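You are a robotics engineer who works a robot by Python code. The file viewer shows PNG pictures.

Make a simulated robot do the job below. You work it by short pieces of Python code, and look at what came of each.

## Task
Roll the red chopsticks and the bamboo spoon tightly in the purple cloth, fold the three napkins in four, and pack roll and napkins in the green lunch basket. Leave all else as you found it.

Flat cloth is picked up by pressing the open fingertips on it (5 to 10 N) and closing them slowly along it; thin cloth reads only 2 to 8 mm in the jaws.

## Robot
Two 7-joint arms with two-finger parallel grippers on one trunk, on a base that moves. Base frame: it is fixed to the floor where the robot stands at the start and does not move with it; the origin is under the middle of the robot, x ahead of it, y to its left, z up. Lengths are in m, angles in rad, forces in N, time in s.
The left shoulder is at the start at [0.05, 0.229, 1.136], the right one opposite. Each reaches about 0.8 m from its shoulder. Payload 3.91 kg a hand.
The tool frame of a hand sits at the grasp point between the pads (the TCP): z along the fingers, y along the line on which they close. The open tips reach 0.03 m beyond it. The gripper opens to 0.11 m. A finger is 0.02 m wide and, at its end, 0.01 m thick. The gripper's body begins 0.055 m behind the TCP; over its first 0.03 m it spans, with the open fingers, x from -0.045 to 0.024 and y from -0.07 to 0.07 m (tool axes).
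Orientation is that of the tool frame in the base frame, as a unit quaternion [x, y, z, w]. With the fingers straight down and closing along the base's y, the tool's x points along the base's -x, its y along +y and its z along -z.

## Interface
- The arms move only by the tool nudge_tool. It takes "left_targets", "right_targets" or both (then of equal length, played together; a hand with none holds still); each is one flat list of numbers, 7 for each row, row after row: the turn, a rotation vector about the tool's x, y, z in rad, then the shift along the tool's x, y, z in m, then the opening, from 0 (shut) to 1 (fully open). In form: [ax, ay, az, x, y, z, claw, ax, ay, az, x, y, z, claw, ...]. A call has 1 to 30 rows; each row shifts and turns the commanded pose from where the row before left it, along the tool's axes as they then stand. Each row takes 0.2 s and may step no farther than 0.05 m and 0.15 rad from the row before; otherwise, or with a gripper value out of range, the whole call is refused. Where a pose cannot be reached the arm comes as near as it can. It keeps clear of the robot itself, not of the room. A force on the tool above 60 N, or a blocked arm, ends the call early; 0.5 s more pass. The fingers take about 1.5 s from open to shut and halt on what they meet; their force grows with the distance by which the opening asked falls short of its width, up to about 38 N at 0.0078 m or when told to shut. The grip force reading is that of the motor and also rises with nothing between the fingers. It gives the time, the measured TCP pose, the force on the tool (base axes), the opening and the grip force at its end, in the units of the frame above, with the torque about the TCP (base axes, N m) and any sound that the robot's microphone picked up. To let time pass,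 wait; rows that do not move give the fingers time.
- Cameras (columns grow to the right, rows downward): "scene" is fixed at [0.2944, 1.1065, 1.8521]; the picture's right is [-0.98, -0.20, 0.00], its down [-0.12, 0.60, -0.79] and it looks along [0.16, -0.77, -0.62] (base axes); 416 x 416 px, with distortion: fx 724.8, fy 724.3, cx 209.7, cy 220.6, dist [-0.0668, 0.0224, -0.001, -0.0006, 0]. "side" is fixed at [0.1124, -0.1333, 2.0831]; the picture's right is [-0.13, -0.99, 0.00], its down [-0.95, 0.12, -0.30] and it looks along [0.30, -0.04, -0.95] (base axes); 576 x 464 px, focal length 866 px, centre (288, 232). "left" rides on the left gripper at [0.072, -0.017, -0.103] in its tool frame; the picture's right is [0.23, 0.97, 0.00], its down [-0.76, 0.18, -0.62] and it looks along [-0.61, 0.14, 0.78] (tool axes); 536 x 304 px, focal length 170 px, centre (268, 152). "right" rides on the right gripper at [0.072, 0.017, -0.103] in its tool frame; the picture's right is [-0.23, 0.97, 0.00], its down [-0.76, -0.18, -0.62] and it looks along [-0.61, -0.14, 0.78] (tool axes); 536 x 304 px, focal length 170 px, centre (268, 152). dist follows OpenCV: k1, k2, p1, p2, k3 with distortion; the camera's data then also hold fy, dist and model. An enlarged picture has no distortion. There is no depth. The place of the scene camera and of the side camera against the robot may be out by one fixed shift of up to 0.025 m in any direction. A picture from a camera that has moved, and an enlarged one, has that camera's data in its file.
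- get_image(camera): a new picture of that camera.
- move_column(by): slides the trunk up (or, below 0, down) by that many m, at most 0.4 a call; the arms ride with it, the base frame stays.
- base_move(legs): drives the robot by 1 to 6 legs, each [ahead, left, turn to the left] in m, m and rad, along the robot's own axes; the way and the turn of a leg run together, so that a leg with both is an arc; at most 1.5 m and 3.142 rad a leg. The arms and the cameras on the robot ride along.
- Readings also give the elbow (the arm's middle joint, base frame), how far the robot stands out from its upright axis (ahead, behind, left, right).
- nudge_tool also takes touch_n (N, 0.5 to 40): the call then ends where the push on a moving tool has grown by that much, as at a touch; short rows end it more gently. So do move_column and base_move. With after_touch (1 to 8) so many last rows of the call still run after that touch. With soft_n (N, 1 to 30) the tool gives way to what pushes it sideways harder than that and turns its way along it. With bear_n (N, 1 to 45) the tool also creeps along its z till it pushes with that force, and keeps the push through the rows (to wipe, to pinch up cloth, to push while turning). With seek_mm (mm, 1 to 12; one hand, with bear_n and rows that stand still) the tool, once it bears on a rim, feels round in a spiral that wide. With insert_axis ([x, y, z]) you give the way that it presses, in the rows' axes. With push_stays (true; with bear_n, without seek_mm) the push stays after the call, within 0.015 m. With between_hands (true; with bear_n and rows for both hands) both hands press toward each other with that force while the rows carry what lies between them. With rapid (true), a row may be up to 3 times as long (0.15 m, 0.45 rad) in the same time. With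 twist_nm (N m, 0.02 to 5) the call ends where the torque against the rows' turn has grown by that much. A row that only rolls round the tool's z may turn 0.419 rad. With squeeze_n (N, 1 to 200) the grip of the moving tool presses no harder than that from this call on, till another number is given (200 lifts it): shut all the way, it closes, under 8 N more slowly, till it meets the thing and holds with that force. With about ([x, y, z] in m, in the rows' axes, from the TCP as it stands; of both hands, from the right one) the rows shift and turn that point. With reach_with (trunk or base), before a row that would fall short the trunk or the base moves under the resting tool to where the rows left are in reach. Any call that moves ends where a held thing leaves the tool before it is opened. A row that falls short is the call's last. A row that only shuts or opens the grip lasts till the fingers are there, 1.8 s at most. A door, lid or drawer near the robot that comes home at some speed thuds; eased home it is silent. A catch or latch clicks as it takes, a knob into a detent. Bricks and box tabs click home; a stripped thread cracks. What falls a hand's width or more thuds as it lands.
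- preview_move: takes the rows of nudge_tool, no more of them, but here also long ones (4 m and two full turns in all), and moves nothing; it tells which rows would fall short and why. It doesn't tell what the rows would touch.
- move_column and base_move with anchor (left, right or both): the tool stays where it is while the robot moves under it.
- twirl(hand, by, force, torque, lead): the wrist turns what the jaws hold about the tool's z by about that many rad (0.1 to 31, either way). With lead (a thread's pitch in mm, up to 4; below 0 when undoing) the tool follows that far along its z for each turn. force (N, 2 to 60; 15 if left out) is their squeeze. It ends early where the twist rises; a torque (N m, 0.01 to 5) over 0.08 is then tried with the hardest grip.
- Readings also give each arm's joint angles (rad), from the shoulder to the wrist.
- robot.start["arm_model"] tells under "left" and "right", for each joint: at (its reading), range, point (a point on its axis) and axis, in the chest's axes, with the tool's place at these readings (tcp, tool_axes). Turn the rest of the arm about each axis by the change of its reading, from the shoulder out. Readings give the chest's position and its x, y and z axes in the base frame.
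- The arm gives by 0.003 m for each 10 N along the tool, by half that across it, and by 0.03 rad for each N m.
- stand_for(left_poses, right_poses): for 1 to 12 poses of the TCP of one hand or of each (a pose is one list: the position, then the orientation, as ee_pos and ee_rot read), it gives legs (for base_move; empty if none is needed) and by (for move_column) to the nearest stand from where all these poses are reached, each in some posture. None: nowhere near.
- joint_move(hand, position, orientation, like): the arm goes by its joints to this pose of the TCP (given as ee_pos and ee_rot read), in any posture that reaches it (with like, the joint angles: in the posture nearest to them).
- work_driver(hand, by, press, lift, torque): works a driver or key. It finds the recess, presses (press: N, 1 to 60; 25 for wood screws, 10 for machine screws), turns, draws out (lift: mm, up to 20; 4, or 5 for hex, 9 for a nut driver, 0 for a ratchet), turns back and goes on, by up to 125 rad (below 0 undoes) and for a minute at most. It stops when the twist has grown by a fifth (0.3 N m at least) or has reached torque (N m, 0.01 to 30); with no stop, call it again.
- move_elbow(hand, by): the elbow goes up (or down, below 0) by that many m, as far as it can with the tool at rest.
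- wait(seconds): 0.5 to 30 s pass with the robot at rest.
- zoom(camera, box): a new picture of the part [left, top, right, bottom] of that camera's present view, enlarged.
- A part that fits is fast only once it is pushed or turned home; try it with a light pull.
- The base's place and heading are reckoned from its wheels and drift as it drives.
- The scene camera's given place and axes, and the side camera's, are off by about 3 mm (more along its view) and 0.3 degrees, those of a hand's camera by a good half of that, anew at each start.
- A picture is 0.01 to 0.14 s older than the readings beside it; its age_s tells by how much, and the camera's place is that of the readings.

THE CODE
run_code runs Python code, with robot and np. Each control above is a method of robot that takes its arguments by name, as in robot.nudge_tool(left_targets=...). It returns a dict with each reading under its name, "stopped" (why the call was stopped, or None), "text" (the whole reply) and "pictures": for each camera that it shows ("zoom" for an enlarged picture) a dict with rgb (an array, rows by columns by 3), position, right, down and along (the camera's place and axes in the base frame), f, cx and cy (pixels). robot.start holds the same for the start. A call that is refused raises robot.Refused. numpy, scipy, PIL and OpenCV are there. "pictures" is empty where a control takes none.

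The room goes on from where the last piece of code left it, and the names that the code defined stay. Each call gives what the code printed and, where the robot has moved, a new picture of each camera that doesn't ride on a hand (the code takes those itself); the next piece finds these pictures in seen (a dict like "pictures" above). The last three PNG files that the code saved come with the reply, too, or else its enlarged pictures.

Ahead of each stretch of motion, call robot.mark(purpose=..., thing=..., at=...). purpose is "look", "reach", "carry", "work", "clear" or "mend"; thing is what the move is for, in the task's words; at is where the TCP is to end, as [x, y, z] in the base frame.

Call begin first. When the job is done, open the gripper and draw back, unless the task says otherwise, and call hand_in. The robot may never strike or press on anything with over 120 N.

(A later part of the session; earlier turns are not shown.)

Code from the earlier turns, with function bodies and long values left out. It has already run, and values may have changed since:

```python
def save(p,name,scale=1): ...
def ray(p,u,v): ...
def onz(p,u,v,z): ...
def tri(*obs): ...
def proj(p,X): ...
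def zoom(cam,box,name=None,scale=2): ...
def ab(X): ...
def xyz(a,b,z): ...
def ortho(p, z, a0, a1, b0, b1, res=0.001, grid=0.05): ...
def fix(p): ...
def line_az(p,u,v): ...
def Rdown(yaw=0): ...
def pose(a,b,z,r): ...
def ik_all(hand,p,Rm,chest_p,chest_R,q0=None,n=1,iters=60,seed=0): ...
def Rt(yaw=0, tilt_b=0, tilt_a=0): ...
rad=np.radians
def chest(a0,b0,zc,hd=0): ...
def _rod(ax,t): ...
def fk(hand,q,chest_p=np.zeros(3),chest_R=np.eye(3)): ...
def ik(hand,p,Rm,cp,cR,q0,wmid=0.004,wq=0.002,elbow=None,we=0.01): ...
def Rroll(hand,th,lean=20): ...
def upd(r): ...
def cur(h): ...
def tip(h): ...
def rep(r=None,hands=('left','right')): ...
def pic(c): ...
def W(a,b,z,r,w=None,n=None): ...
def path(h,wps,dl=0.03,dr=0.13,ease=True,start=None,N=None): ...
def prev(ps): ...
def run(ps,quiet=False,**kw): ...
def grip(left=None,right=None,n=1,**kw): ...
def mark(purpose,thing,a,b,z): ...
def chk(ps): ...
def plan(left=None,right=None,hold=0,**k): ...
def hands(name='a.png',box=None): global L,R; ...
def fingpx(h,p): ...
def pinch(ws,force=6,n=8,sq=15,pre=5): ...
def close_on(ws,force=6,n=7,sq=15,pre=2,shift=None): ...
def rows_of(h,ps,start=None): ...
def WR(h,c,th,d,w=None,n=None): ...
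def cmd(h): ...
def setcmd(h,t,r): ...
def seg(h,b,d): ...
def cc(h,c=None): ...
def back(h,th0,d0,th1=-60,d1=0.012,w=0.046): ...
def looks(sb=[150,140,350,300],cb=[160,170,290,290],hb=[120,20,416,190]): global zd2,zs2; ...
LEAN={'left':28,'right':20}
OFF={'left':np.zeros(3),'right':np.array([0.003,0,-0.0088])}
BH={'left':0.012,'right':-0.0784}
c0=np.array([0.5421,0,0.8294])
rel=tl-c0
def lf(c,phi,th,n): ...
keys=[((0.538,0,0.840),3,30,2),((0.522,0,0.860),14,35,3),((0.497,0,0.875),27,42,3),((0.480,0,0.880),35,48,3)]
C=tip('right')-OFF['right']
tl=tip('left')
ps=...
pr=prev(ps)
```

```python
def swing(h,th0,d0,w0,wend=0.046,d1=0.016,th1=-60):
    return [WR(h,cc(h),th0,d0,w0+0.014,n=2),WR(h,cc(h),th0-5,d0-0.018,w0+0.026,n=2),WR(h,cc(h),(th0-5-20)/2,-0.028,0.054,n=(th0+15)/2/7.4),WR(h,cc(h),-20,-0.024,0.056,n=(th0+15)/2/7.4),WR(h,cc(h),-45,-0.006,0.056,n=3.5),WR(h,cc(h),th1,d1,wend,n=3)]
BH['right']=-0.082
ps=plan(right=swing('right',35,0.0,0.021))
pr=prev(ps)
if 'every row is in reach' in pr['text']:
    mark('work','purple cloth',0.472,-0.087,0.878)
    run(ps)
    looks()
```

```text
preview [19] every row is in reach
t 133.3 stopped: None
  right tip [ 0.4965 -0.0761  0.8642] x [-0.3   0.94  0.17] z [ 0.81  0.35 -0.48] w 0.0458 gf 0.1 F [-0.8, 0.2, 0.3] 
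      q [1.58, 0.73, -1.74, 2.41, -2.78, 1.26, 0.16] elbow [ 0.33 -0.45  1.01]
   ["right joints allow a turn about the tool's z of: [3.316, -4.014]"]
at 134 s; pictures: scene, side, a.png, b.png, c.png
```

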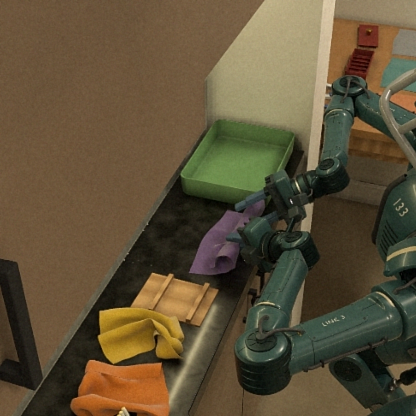

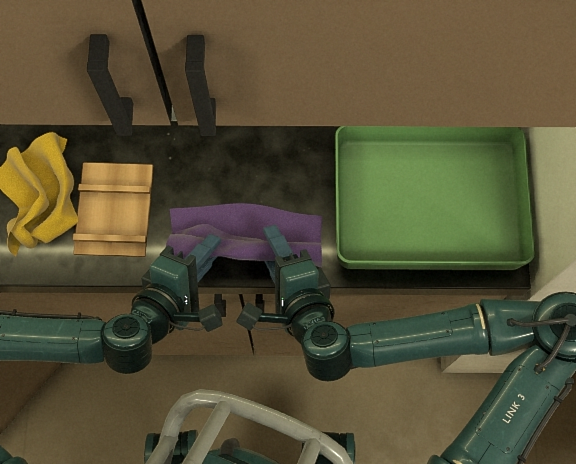

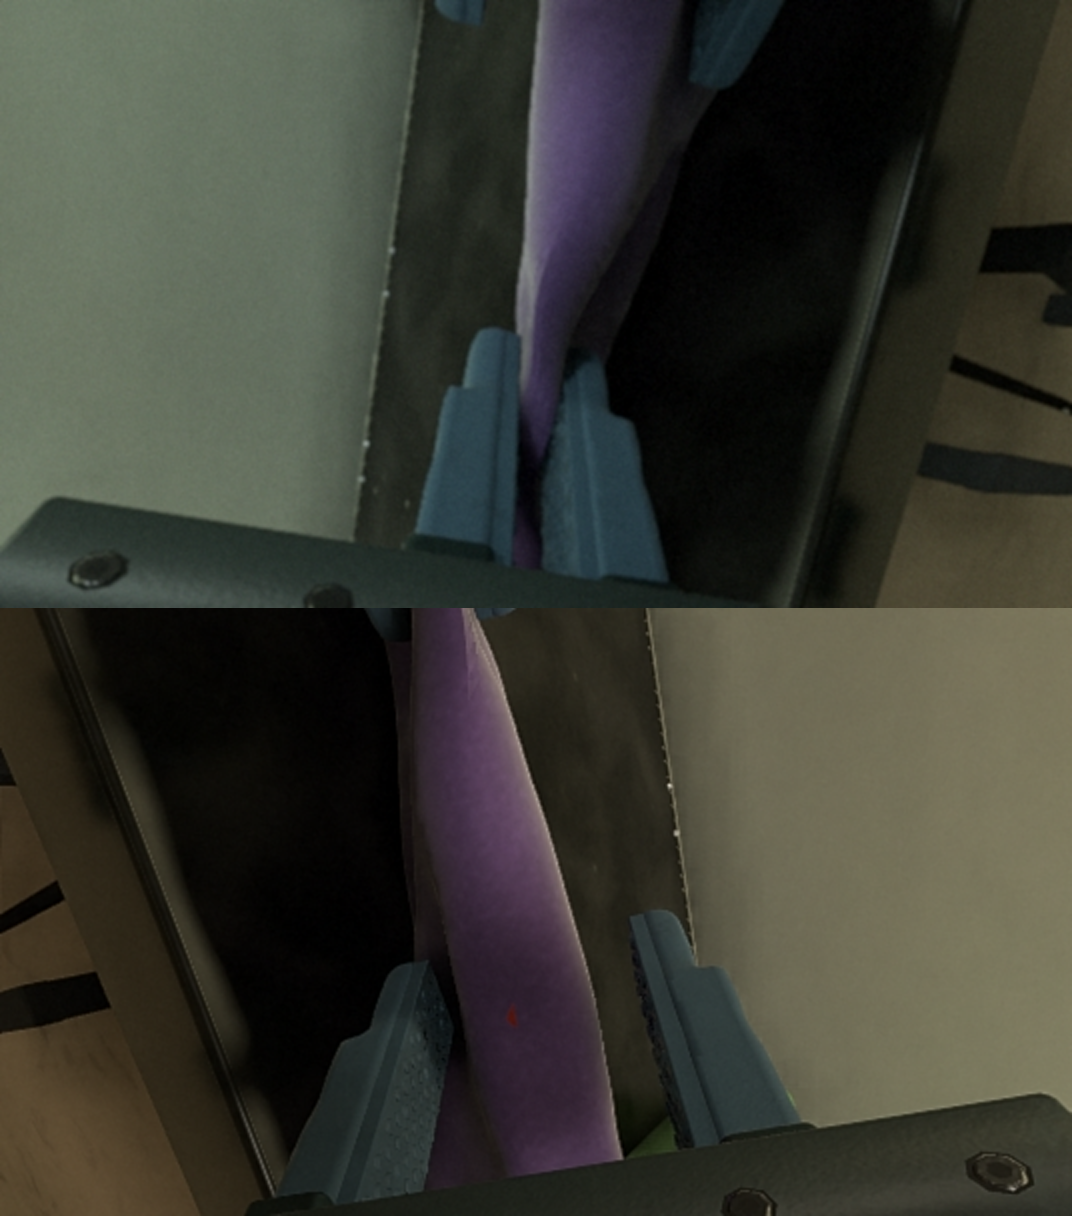

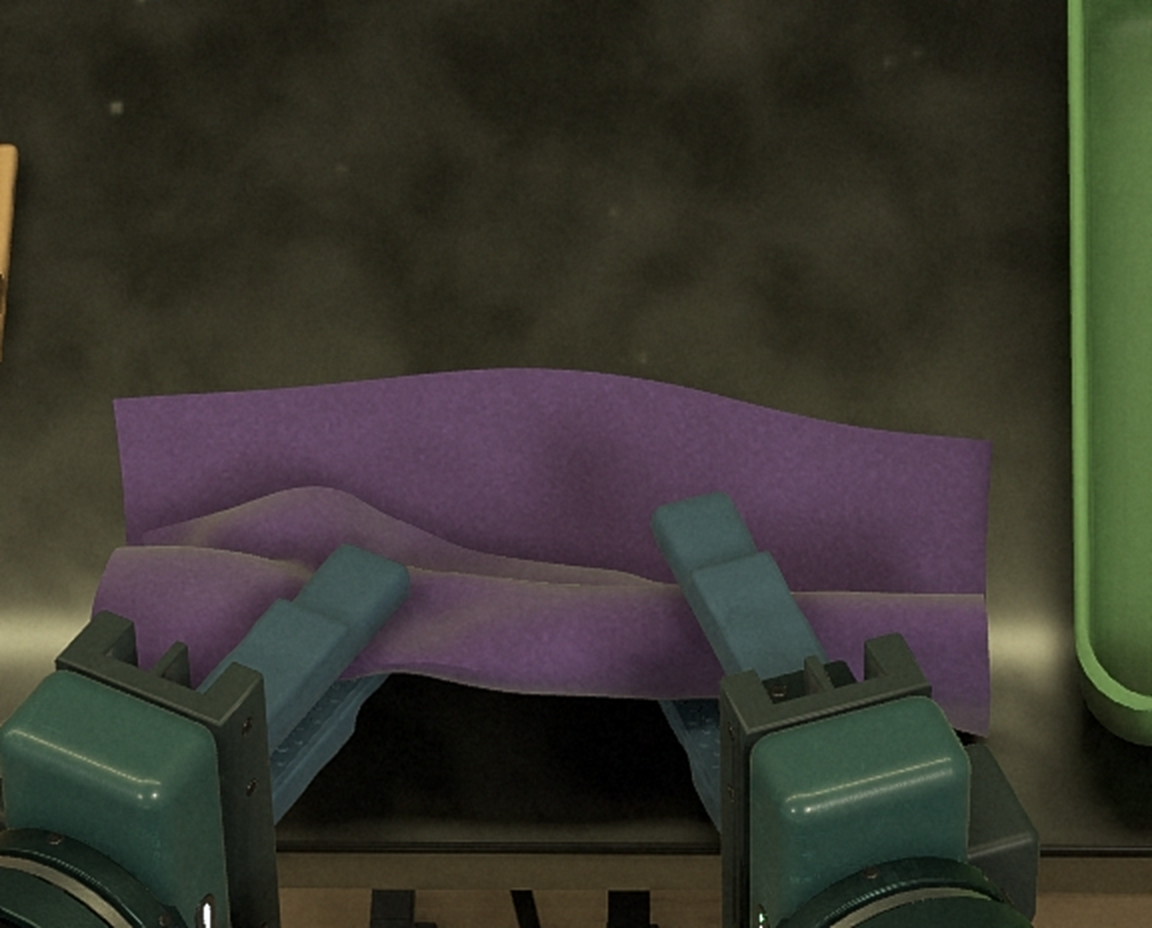

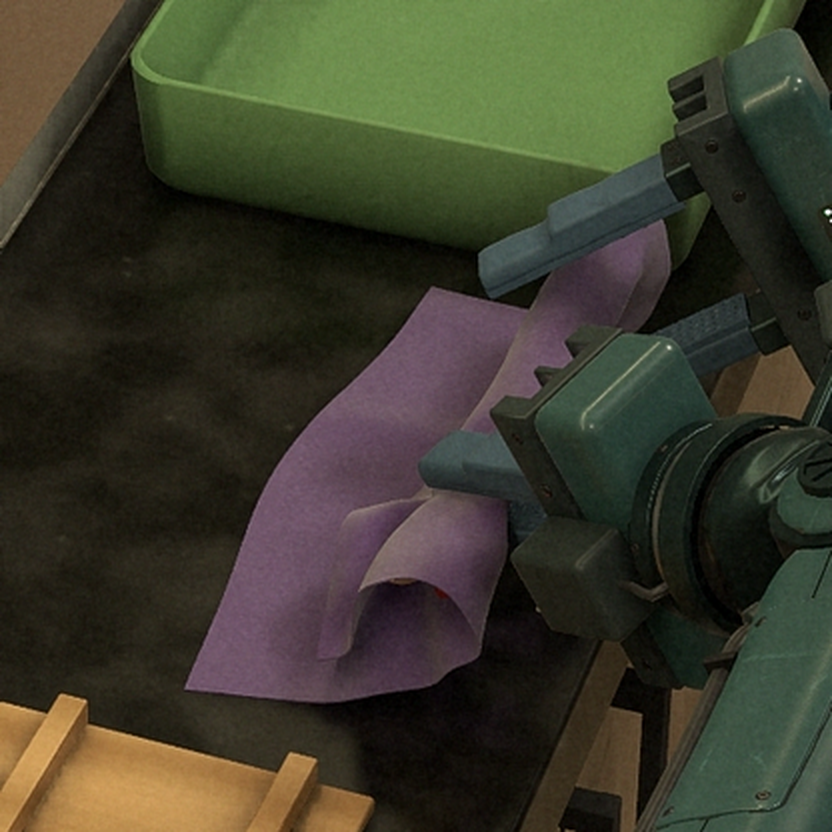

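```python
grip(right=0.0,squeeze_n=15)
rep()
looks()
```

```text
t 135.8 stopped: None
  right tip [ 0.4961 -0.0761  0.8639] x [-0.3   0.94  0.17] z [ 0.81  0.35 -0.47] w 0.0079 gf 14.2 F [-1.1, 0.0, 0.4] 
      q [1.58, 0.73, -1.75, 2.41, -2.78, 1.26, 0.16] elbow [ 0.33 -0.45  1.01]
   ["right joints allow a turn about the tool's z of: [3.316, -4.014]"]
t 135.8 stopped: None
  left tip [0.493  0.0043 0.8745] x [-0.41 -0.88  0.23] z [ 0.76 -0.47 -0.44] w 0.0081 gf 13.4 F [-0.1, -1.6, -1.1] 
      q [1.49, 0.8, -1.64, 2.41, -2.78, 1.09, 0.06] elbow [0.32 0.41 0.99]
  right tip [ 0.4961 -0.0761  0.8639] x [-0.3   0.94  0.17] z [ 0.81  0.35 -0.47] w 0.0079 gf 14.2 F [-1.1, 0.0, 0.4] 
      q [1.58, 0.73, -1.75, 2.41, -2.78, 1.26, 0.16] elbow [ 0.33 -0.45  1.01]
   ["right joints allow a turn about the tool's z of: [3.316, -4.014]"]
at 136 s; pictures: scene, side, a.png, b.png, c.png
```

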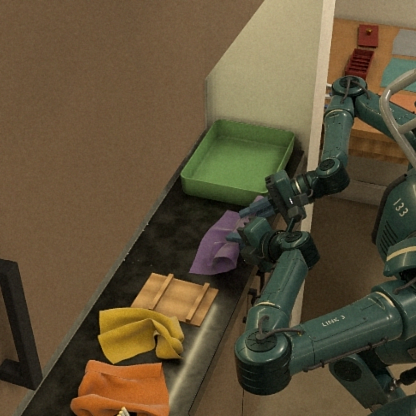

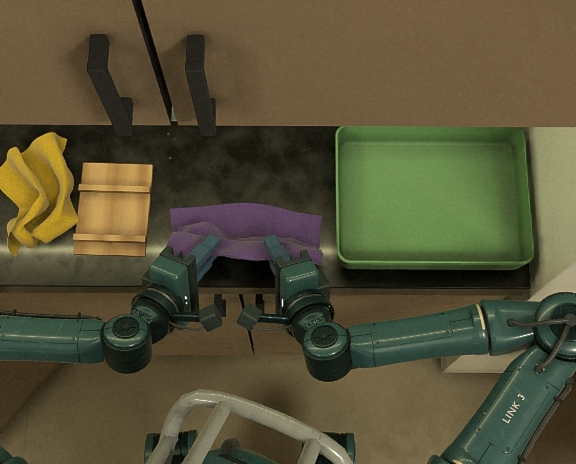

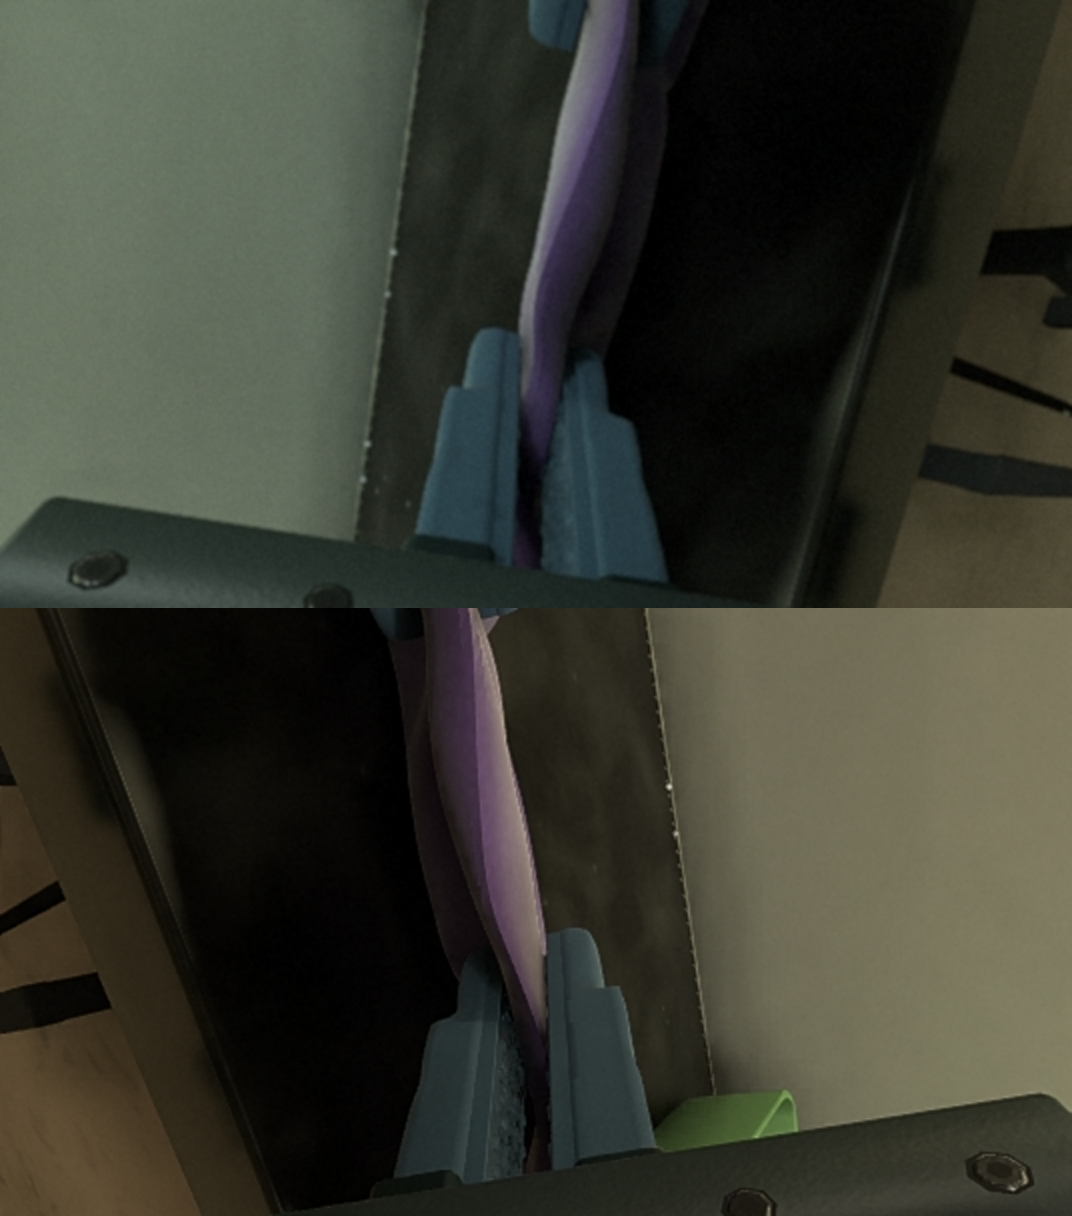

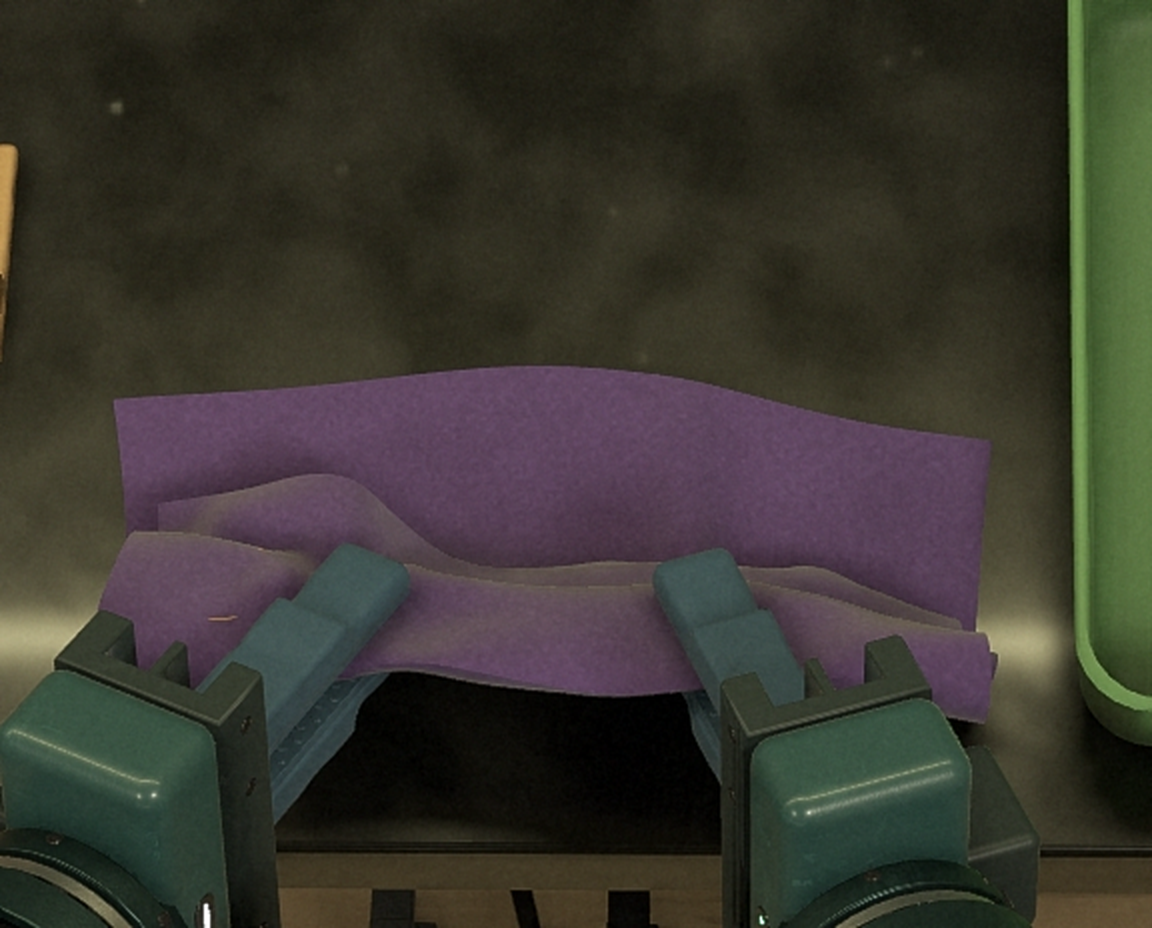

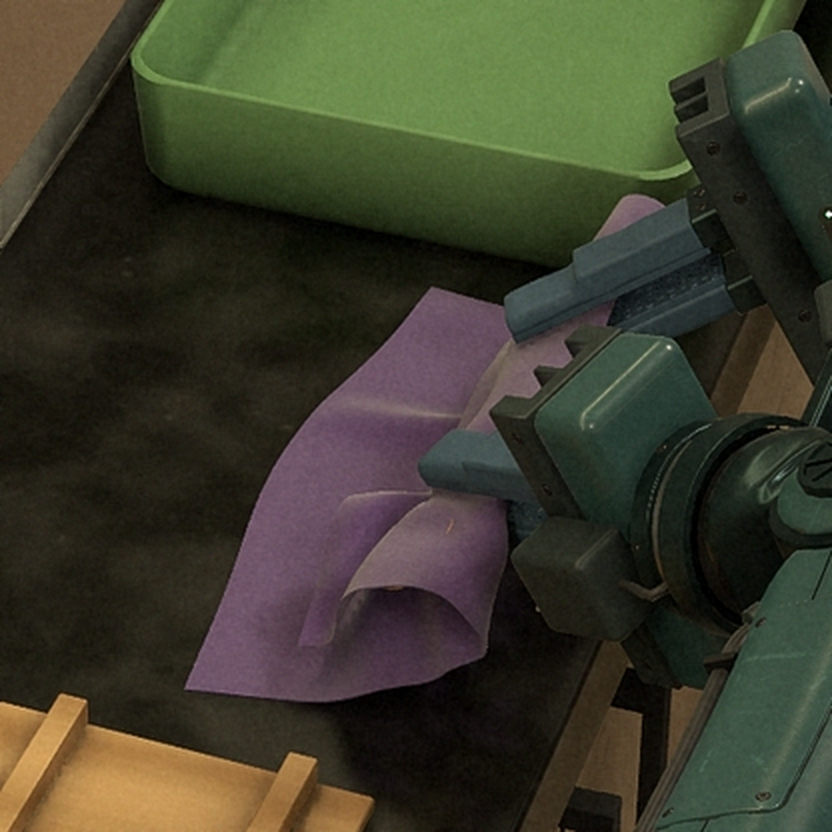

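```python
def turn(h,d,th0=-60,th1=52,c1=None):
    c1=C if c1 is None else np.array(c1)
    ths=np.linspace(th0,th1,6)[1:]
    return [WR(h,cc(h,C+(c1-C)*(i+1)/5),th,d,n=abs(th1-th0)/5/7.4) for i,th in enumerate(ths)]
C1=np.array([0.476,0,0.880])
ps=plan(left=turn('left',0.016,c1=C1),right=turn('right',0.016,c1=C1))
pr=prev(ps)
if 'every row is in reach' in pr['text']:
    mark('work','purple cloth',0.486,0.019,0.888)
    run(ps);C=C1
    looks()
```

```text
preview [17, 17] every row is in reach
t 139.7 stopped: None
  left tip [0.4649 0.0049 0.8721] x [ 0.37 -0.88  0.3 ] z [-0.7  -0.47 -0.54] w 0.0079 gf 12.3 F [-2.5, 1.3, 3.2] 
      q [1.48, 0.37, -1.46, 1.12, -0.69, 1.79, -0.46] elbow [0.38 0.29 0.98]
  right tip [ 0.4679 -0.0768  0.8624] x [0.28 0.94 0.21] z [-0.74  0.35 -0.57] w 0.0077 gf 13.5 F [2.7, -0.1, -1.8] 
      q [1.5, 0.31, -1.51, 1.02, -0.73, 1.91, -0.51] elbow [ 0.39 -0.34  0.99]
   ["left joints allow a turn about the tool's z of: [2.618, -4.014]", "right joints allow a turn about the tool's z of: [4.014, -2.443]"]
at 141 s; pictures: scene, side, a.png, b.png, c.png
```

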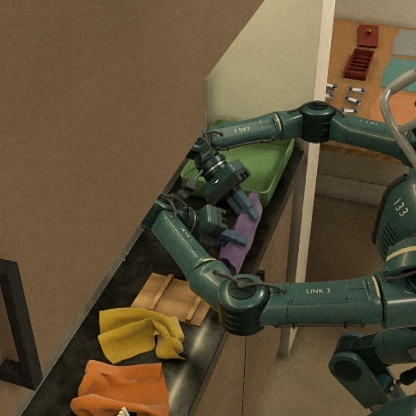

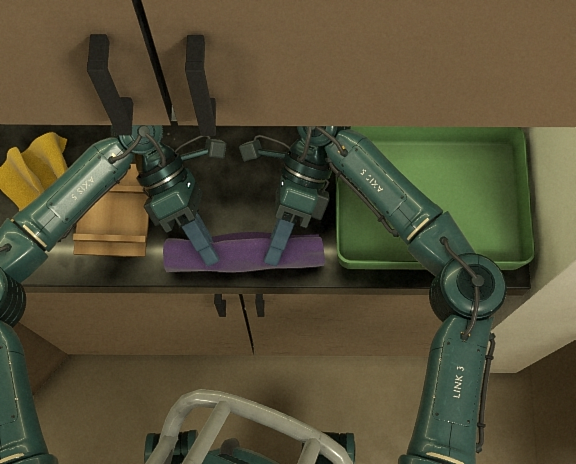

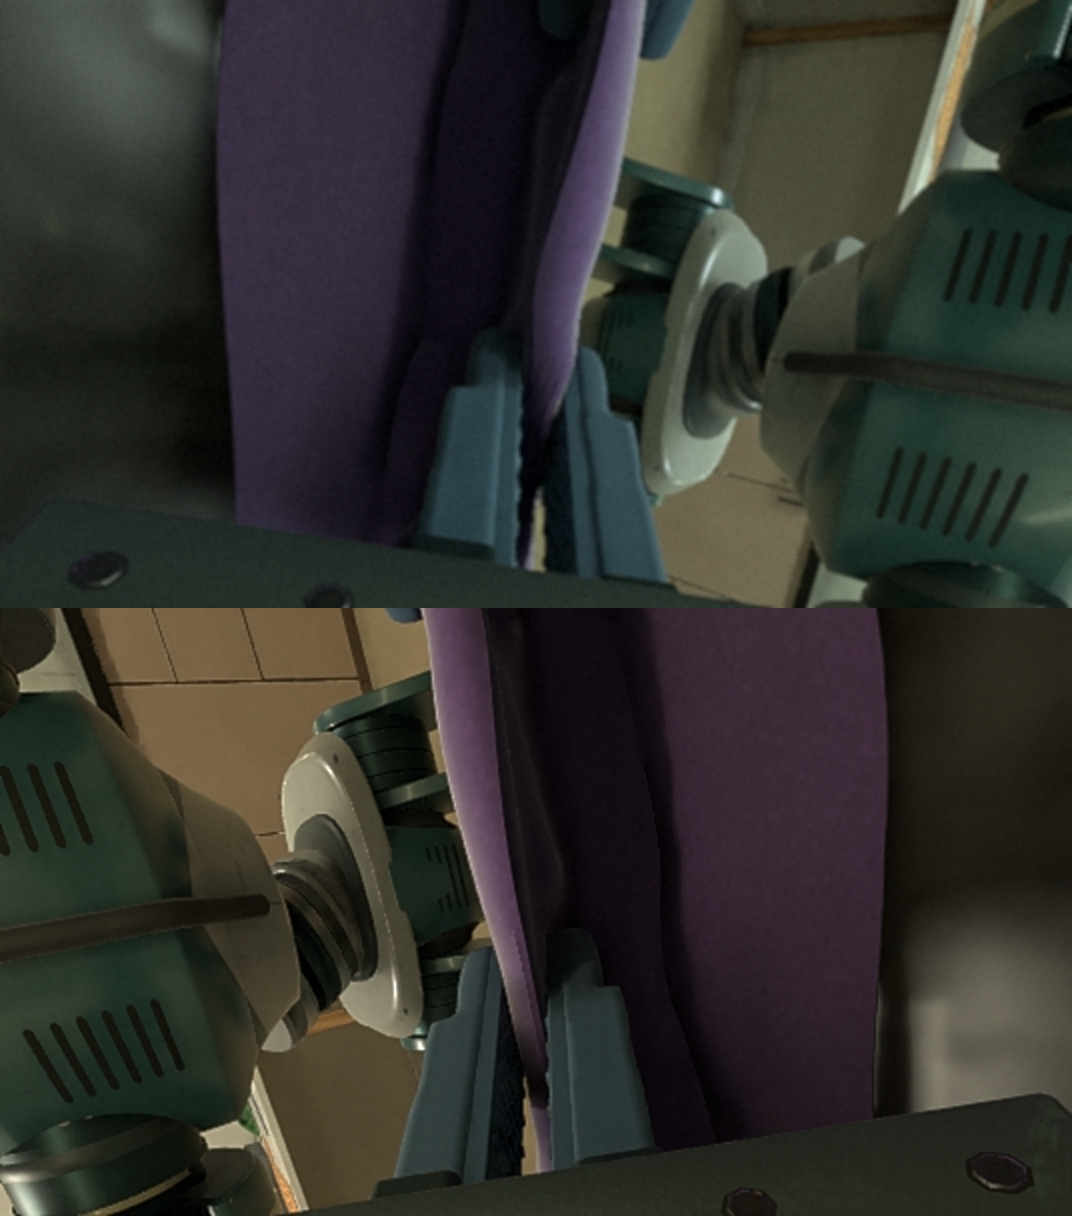

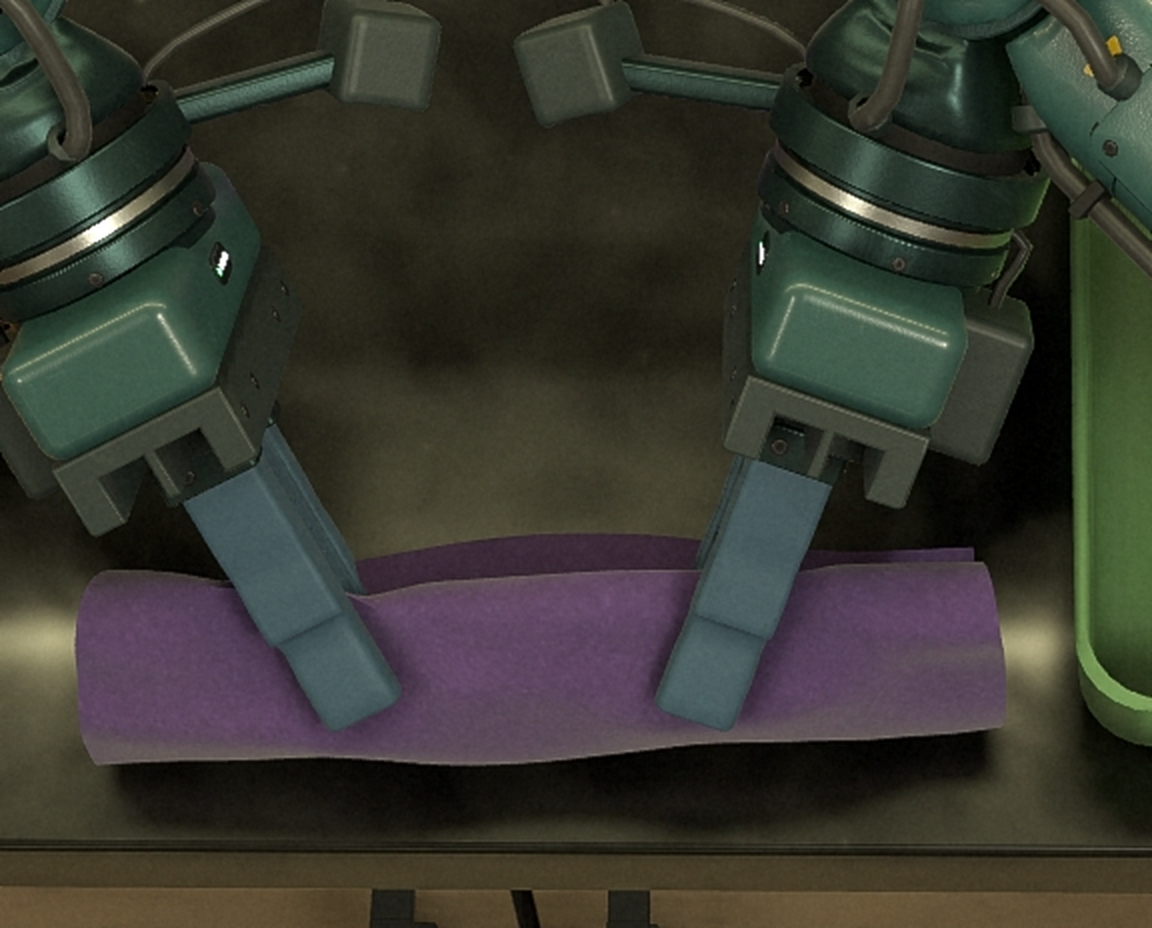

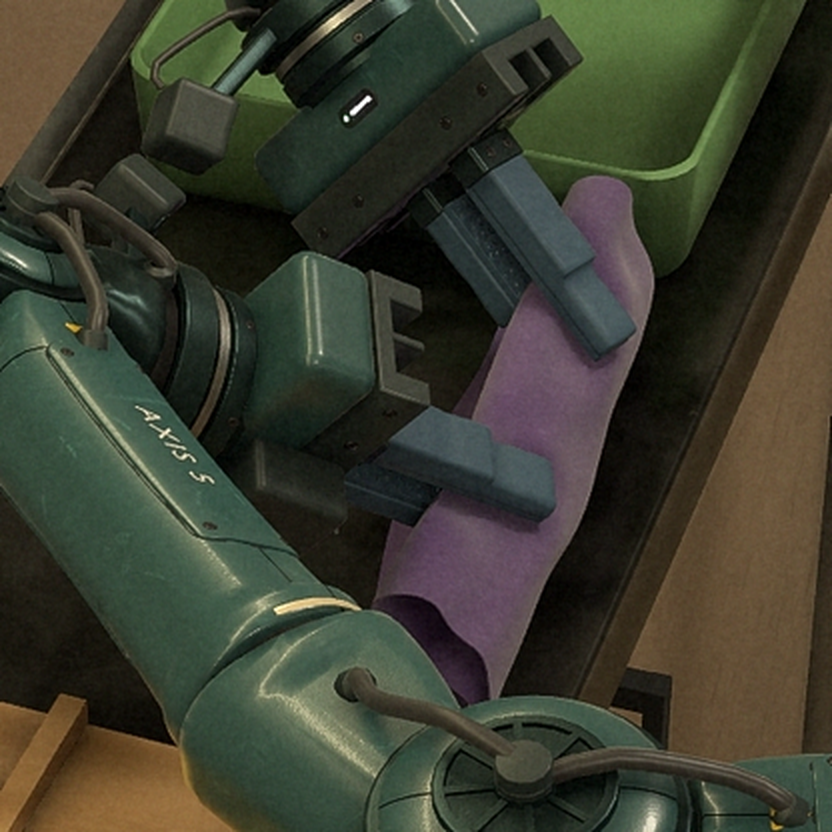

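```python
def swing(h,th0,d0,w0,wend=0.052,d1=0.014,th1=-60):
    n=(th0+15)/2/7.4
    return [WR(h,cc(h),th0,d0-0.002,w0+0.016,n=2),WR(h,cc(h),th0-8,d0-0.018,w0+0.034,n=2.3),WR(h,cc(h),(th0-28)/2,-0.018,0.06,n=n),WR(h,cc(h),-20,-0.016,0.06,n=n),WR(h,cc(h),-45,-0.002,0.058,n=3.5),WR(h,cc(h),th1,d1,wend,n=2.6)]
ps=plan(right=swing('right',52,0.016,0.008))
pr=prev(ps)
if 'every row is in reach' in pr['text']:
    mark('work','purple cloth',0.466,-0.087,0.879)
    run(ps)
    looks()
```

```text
preview [22] every row is in reach
t 148.8 stopped: None
  right tip [ 0.4904 -0.0773  0.8651] x [-0.3   0.94  0.17] z [ 0.81  0.35 -0.47] w 0.0528 gf 0.2 F [-0.7, 0.5, -0.3] 
      q [1.61, 0.73, -1.78, 2.44, -2.79, 1.28, 0.2] elbow [ 0.33 -0.45  1.01]
   ["right joints allow a turn about the tool's z of: [3.316, -4.014]"]
at 149 s; pictures: scene, side, a.png, b.png, c.png
```

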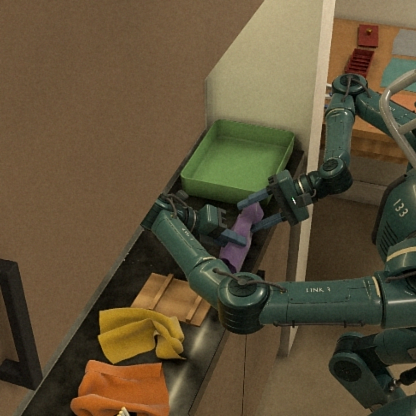

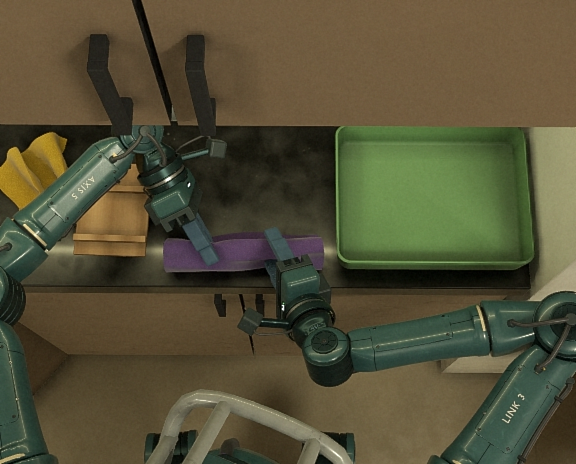

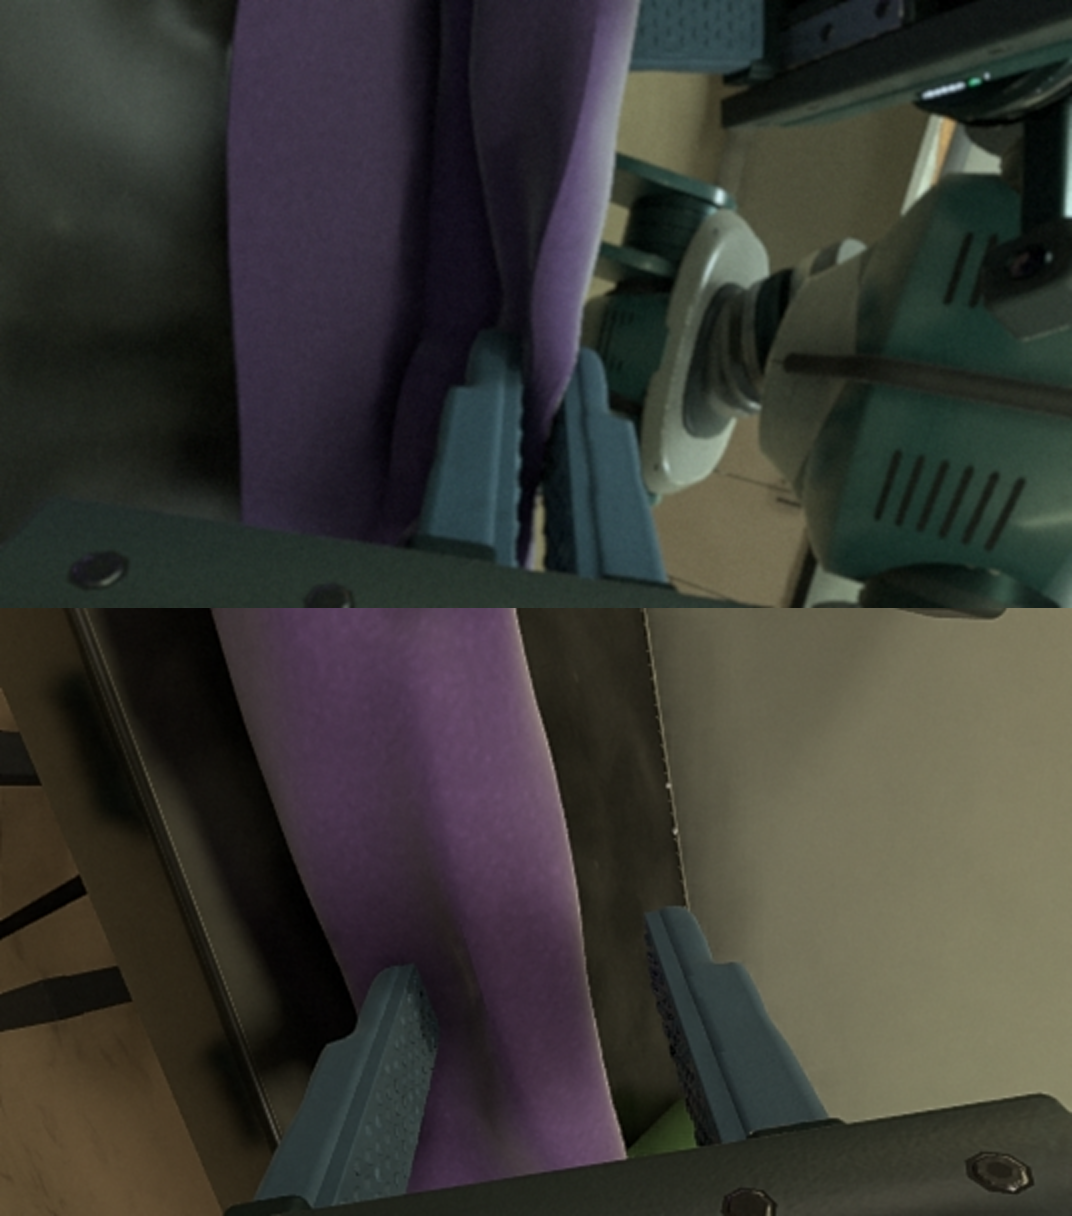

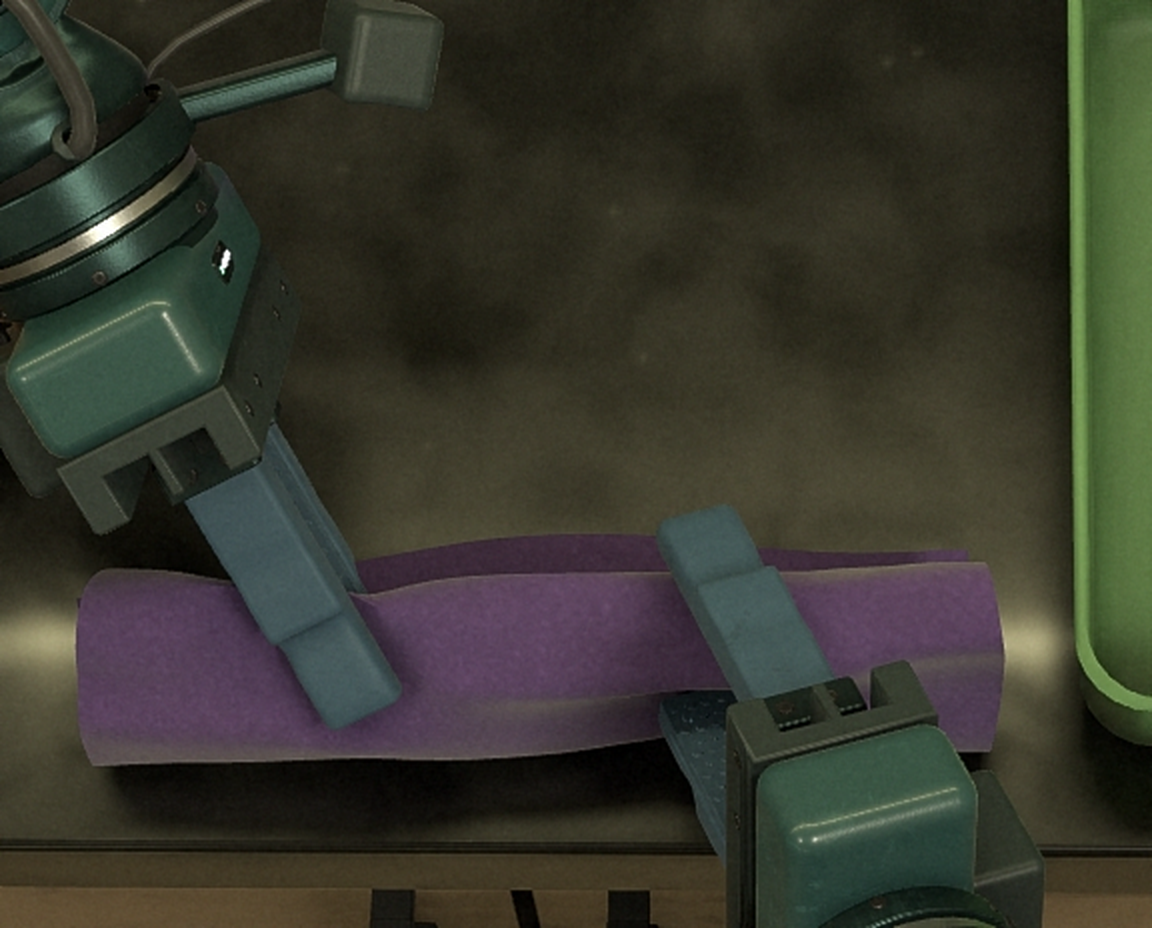

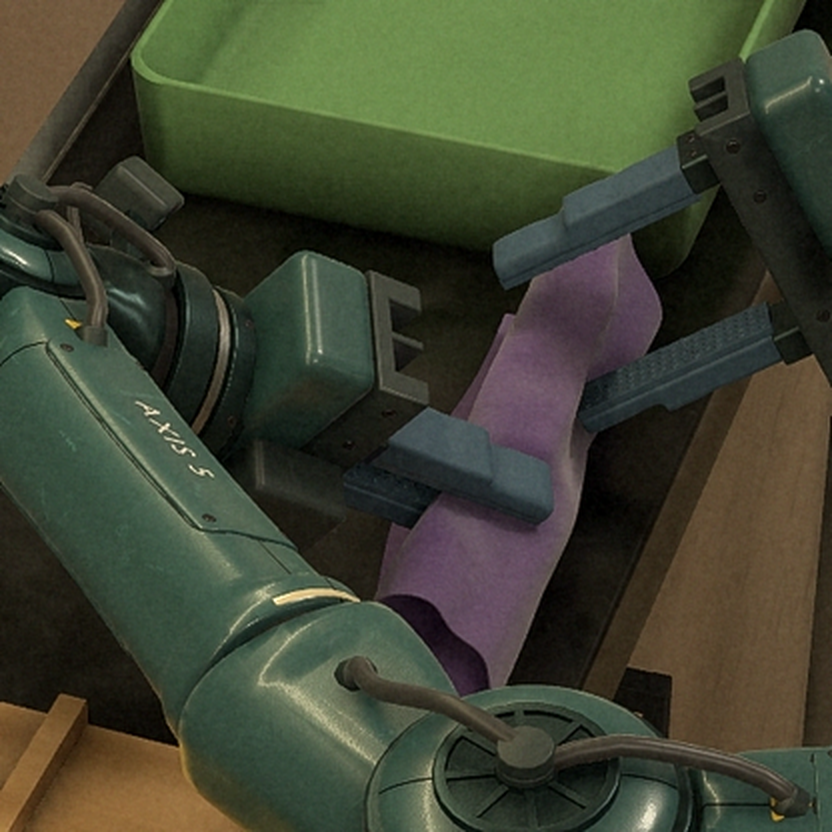

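```python
run(plan(right=[WR('right',cc('right'),-60,0.018,0.036,n=2)],ease=False),quiet=True)
grip(right=0.0,squeeze_n=14)
rep()
looks()
```

```text
t 151.8 stopped: None
  right tip [ 0.493  -0.0756  0.8612] x [-0.3   0.94  0.16] z [ 0.82  0.34 -0.47] w 0.0141 gf 7.4 F [-1.5, 0.1, -0.5] 
      q [1.6, 0.71, -1.78, 2.42, -2.8, 1.29, 0.2] elbow [ 0.34 -0.45  1.01]
   ["right joints allow a turn about the tool's z of: [3.316, -4.014]"]
t 151.8 stopped: None
  left tip [0.4654 0.0051 0.8712] x [ 0.37 -0.88  0.29] z [-0.7  -0.47 -0.55] w 0.0081 gf 13.2 F [0.6, 1.6, 2.8] 
      q [1.5, 0.37, -1.48, 1.11, -0.68, 1.79, -0.47] elbow [0.38 0.29 0.99]
  right tip [ 0.493  -0.0756  0.8612] x [-0.3   0.94  0.16] z [ 0.82  0.34 -0.47] w 0.0141 gf 7.4 F [-1.5, 0.1, -0.5] 
      q [1.6, 0.71, -1.78, 2.42, -2.8, 1.29, 0.2] elbow [ 0.34 -0.45  1.01]
   ["right joints allow a turn about the tool's z of: [3.316, -4.014]"]
at 153 s; pictures: scene, side, a.png, b.png, c.png
```

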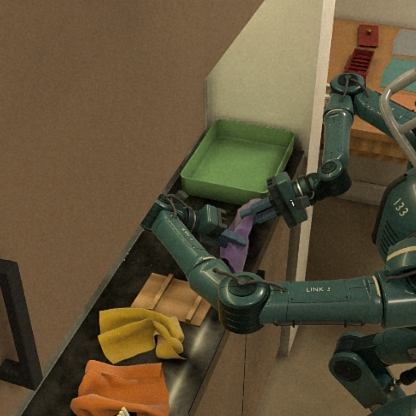

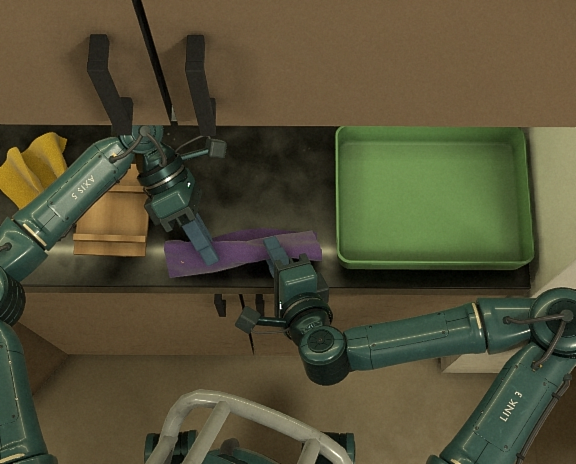

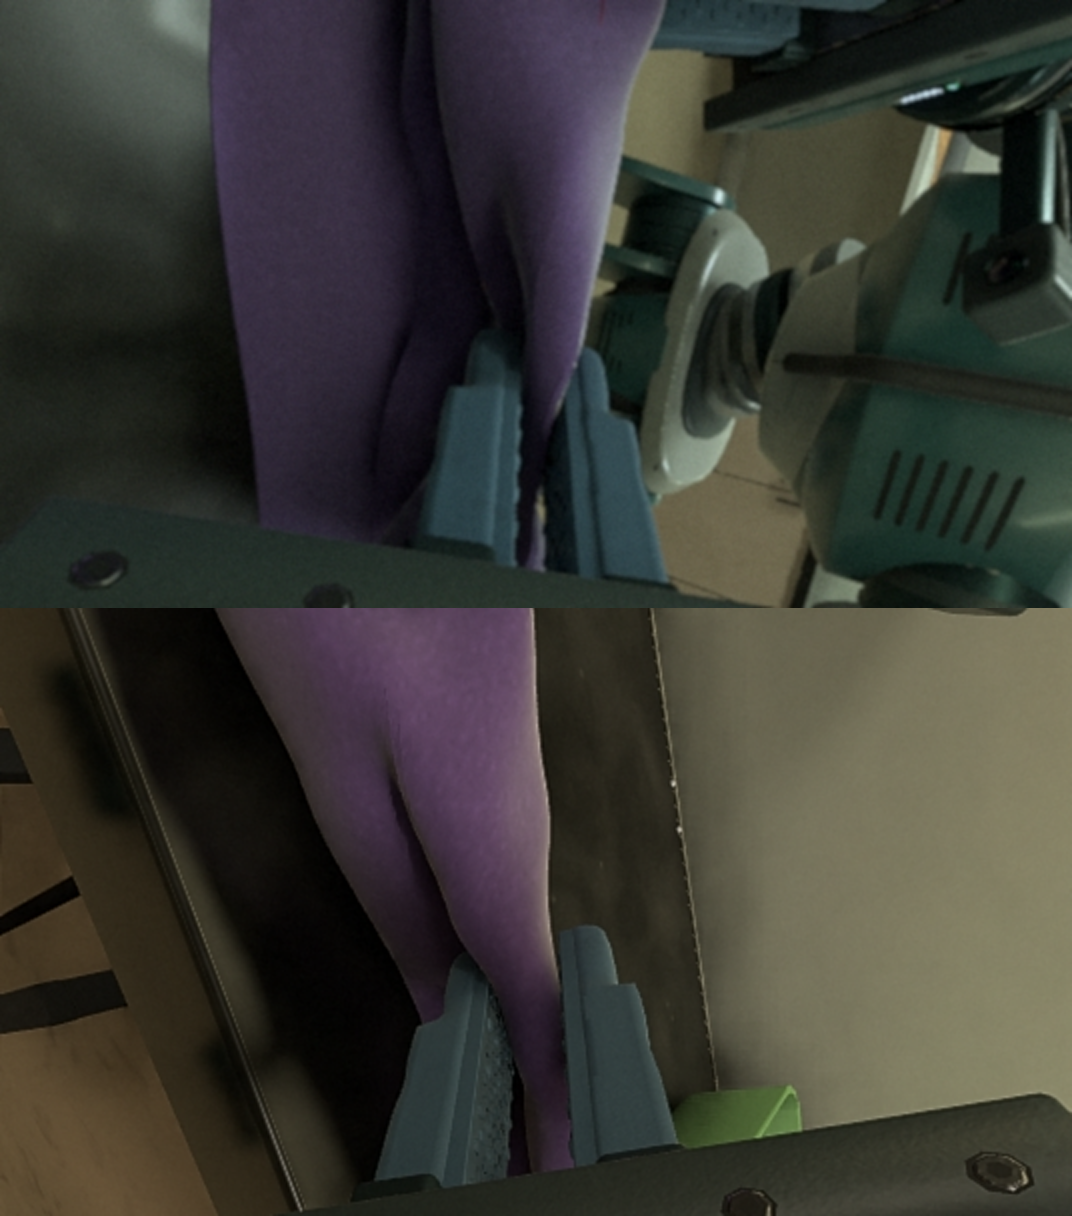

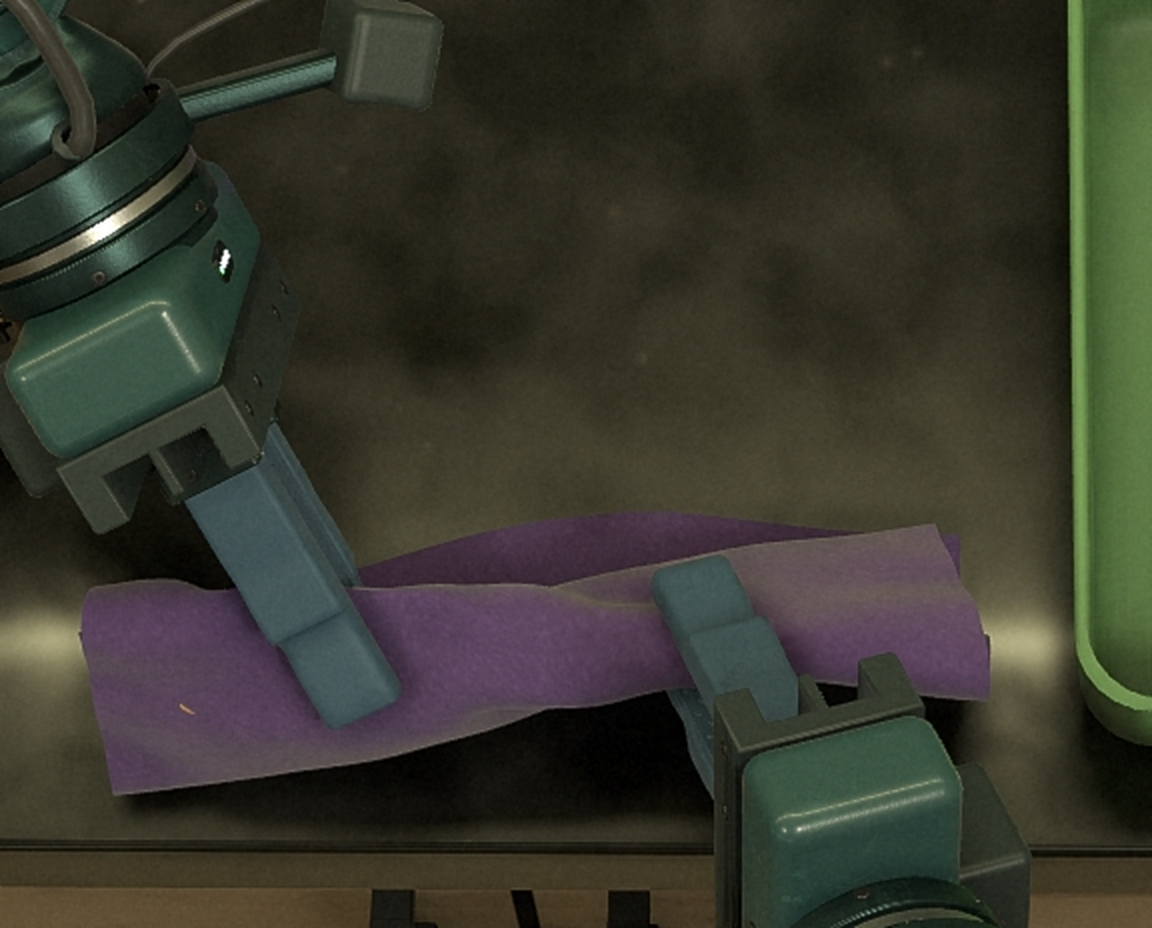

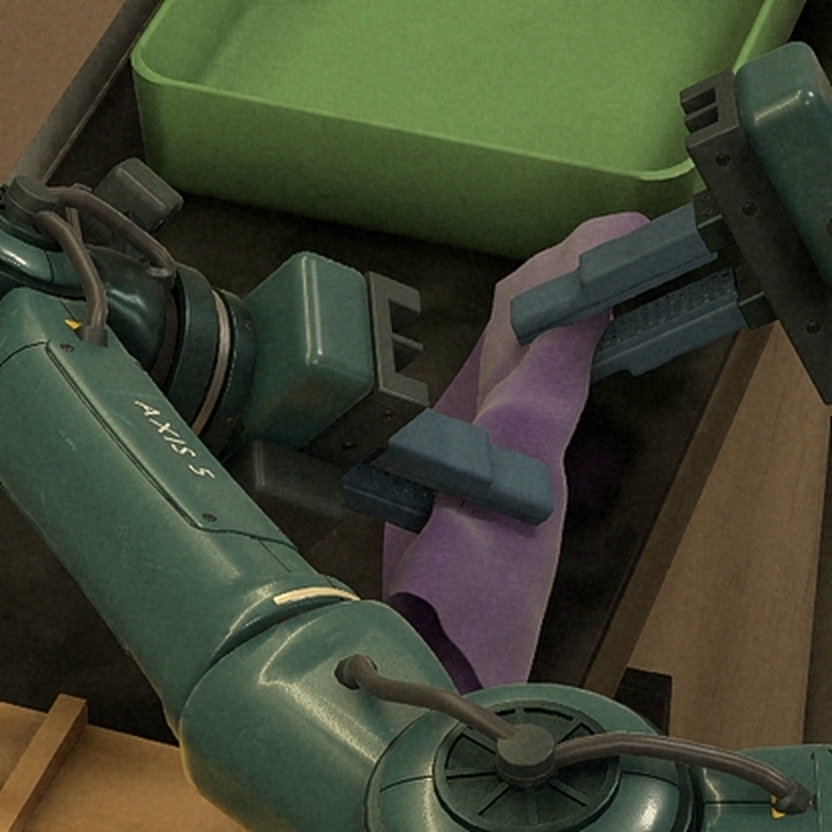

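```python
rep()
import inspect
print(C,BH,LEAN,OFF)
looks()
```

```text
t 151.8 stopped: None
  left tip [0.4654 0.0051 0.8712] x [ 0.37 -0.88  0.29] z [-0.7  -0.47 -0.55] w 0.0081 gf 13.2 F [0.6, 1.6, 2.8] 
      q [1.5, 0.37, -1.48, 1.11, -0.68, 1.79, -0.47] elbow [0.38 0.29 0.99]
  right tip [ 0.493  -0.0756  0.8612] x [-0.3   0.94  0.16] z [ 0.82  0.34 -0.47] w 0.0141 gf 7.4 F [-1.5, 0.1, -0.5] 
      q [1.6, 0.71, -1.78, 2.42, -2.8, 1.29, 0.2] elbow [ 0.34 -0.45  1.01]
   ["right joints allow a turn about the tool's z of: [3.316, -4.014]"]
[0.476 0.    0.88 ] {'left': 0.012, 'right': -0.082} {'left': 28, 'right': 20} {'left': array([0., 0., 0.]), 'right': array([ 0.003 ,  0.    , -0.0088])}
at 153 s; pictures: a.png, b.png, c.png
```

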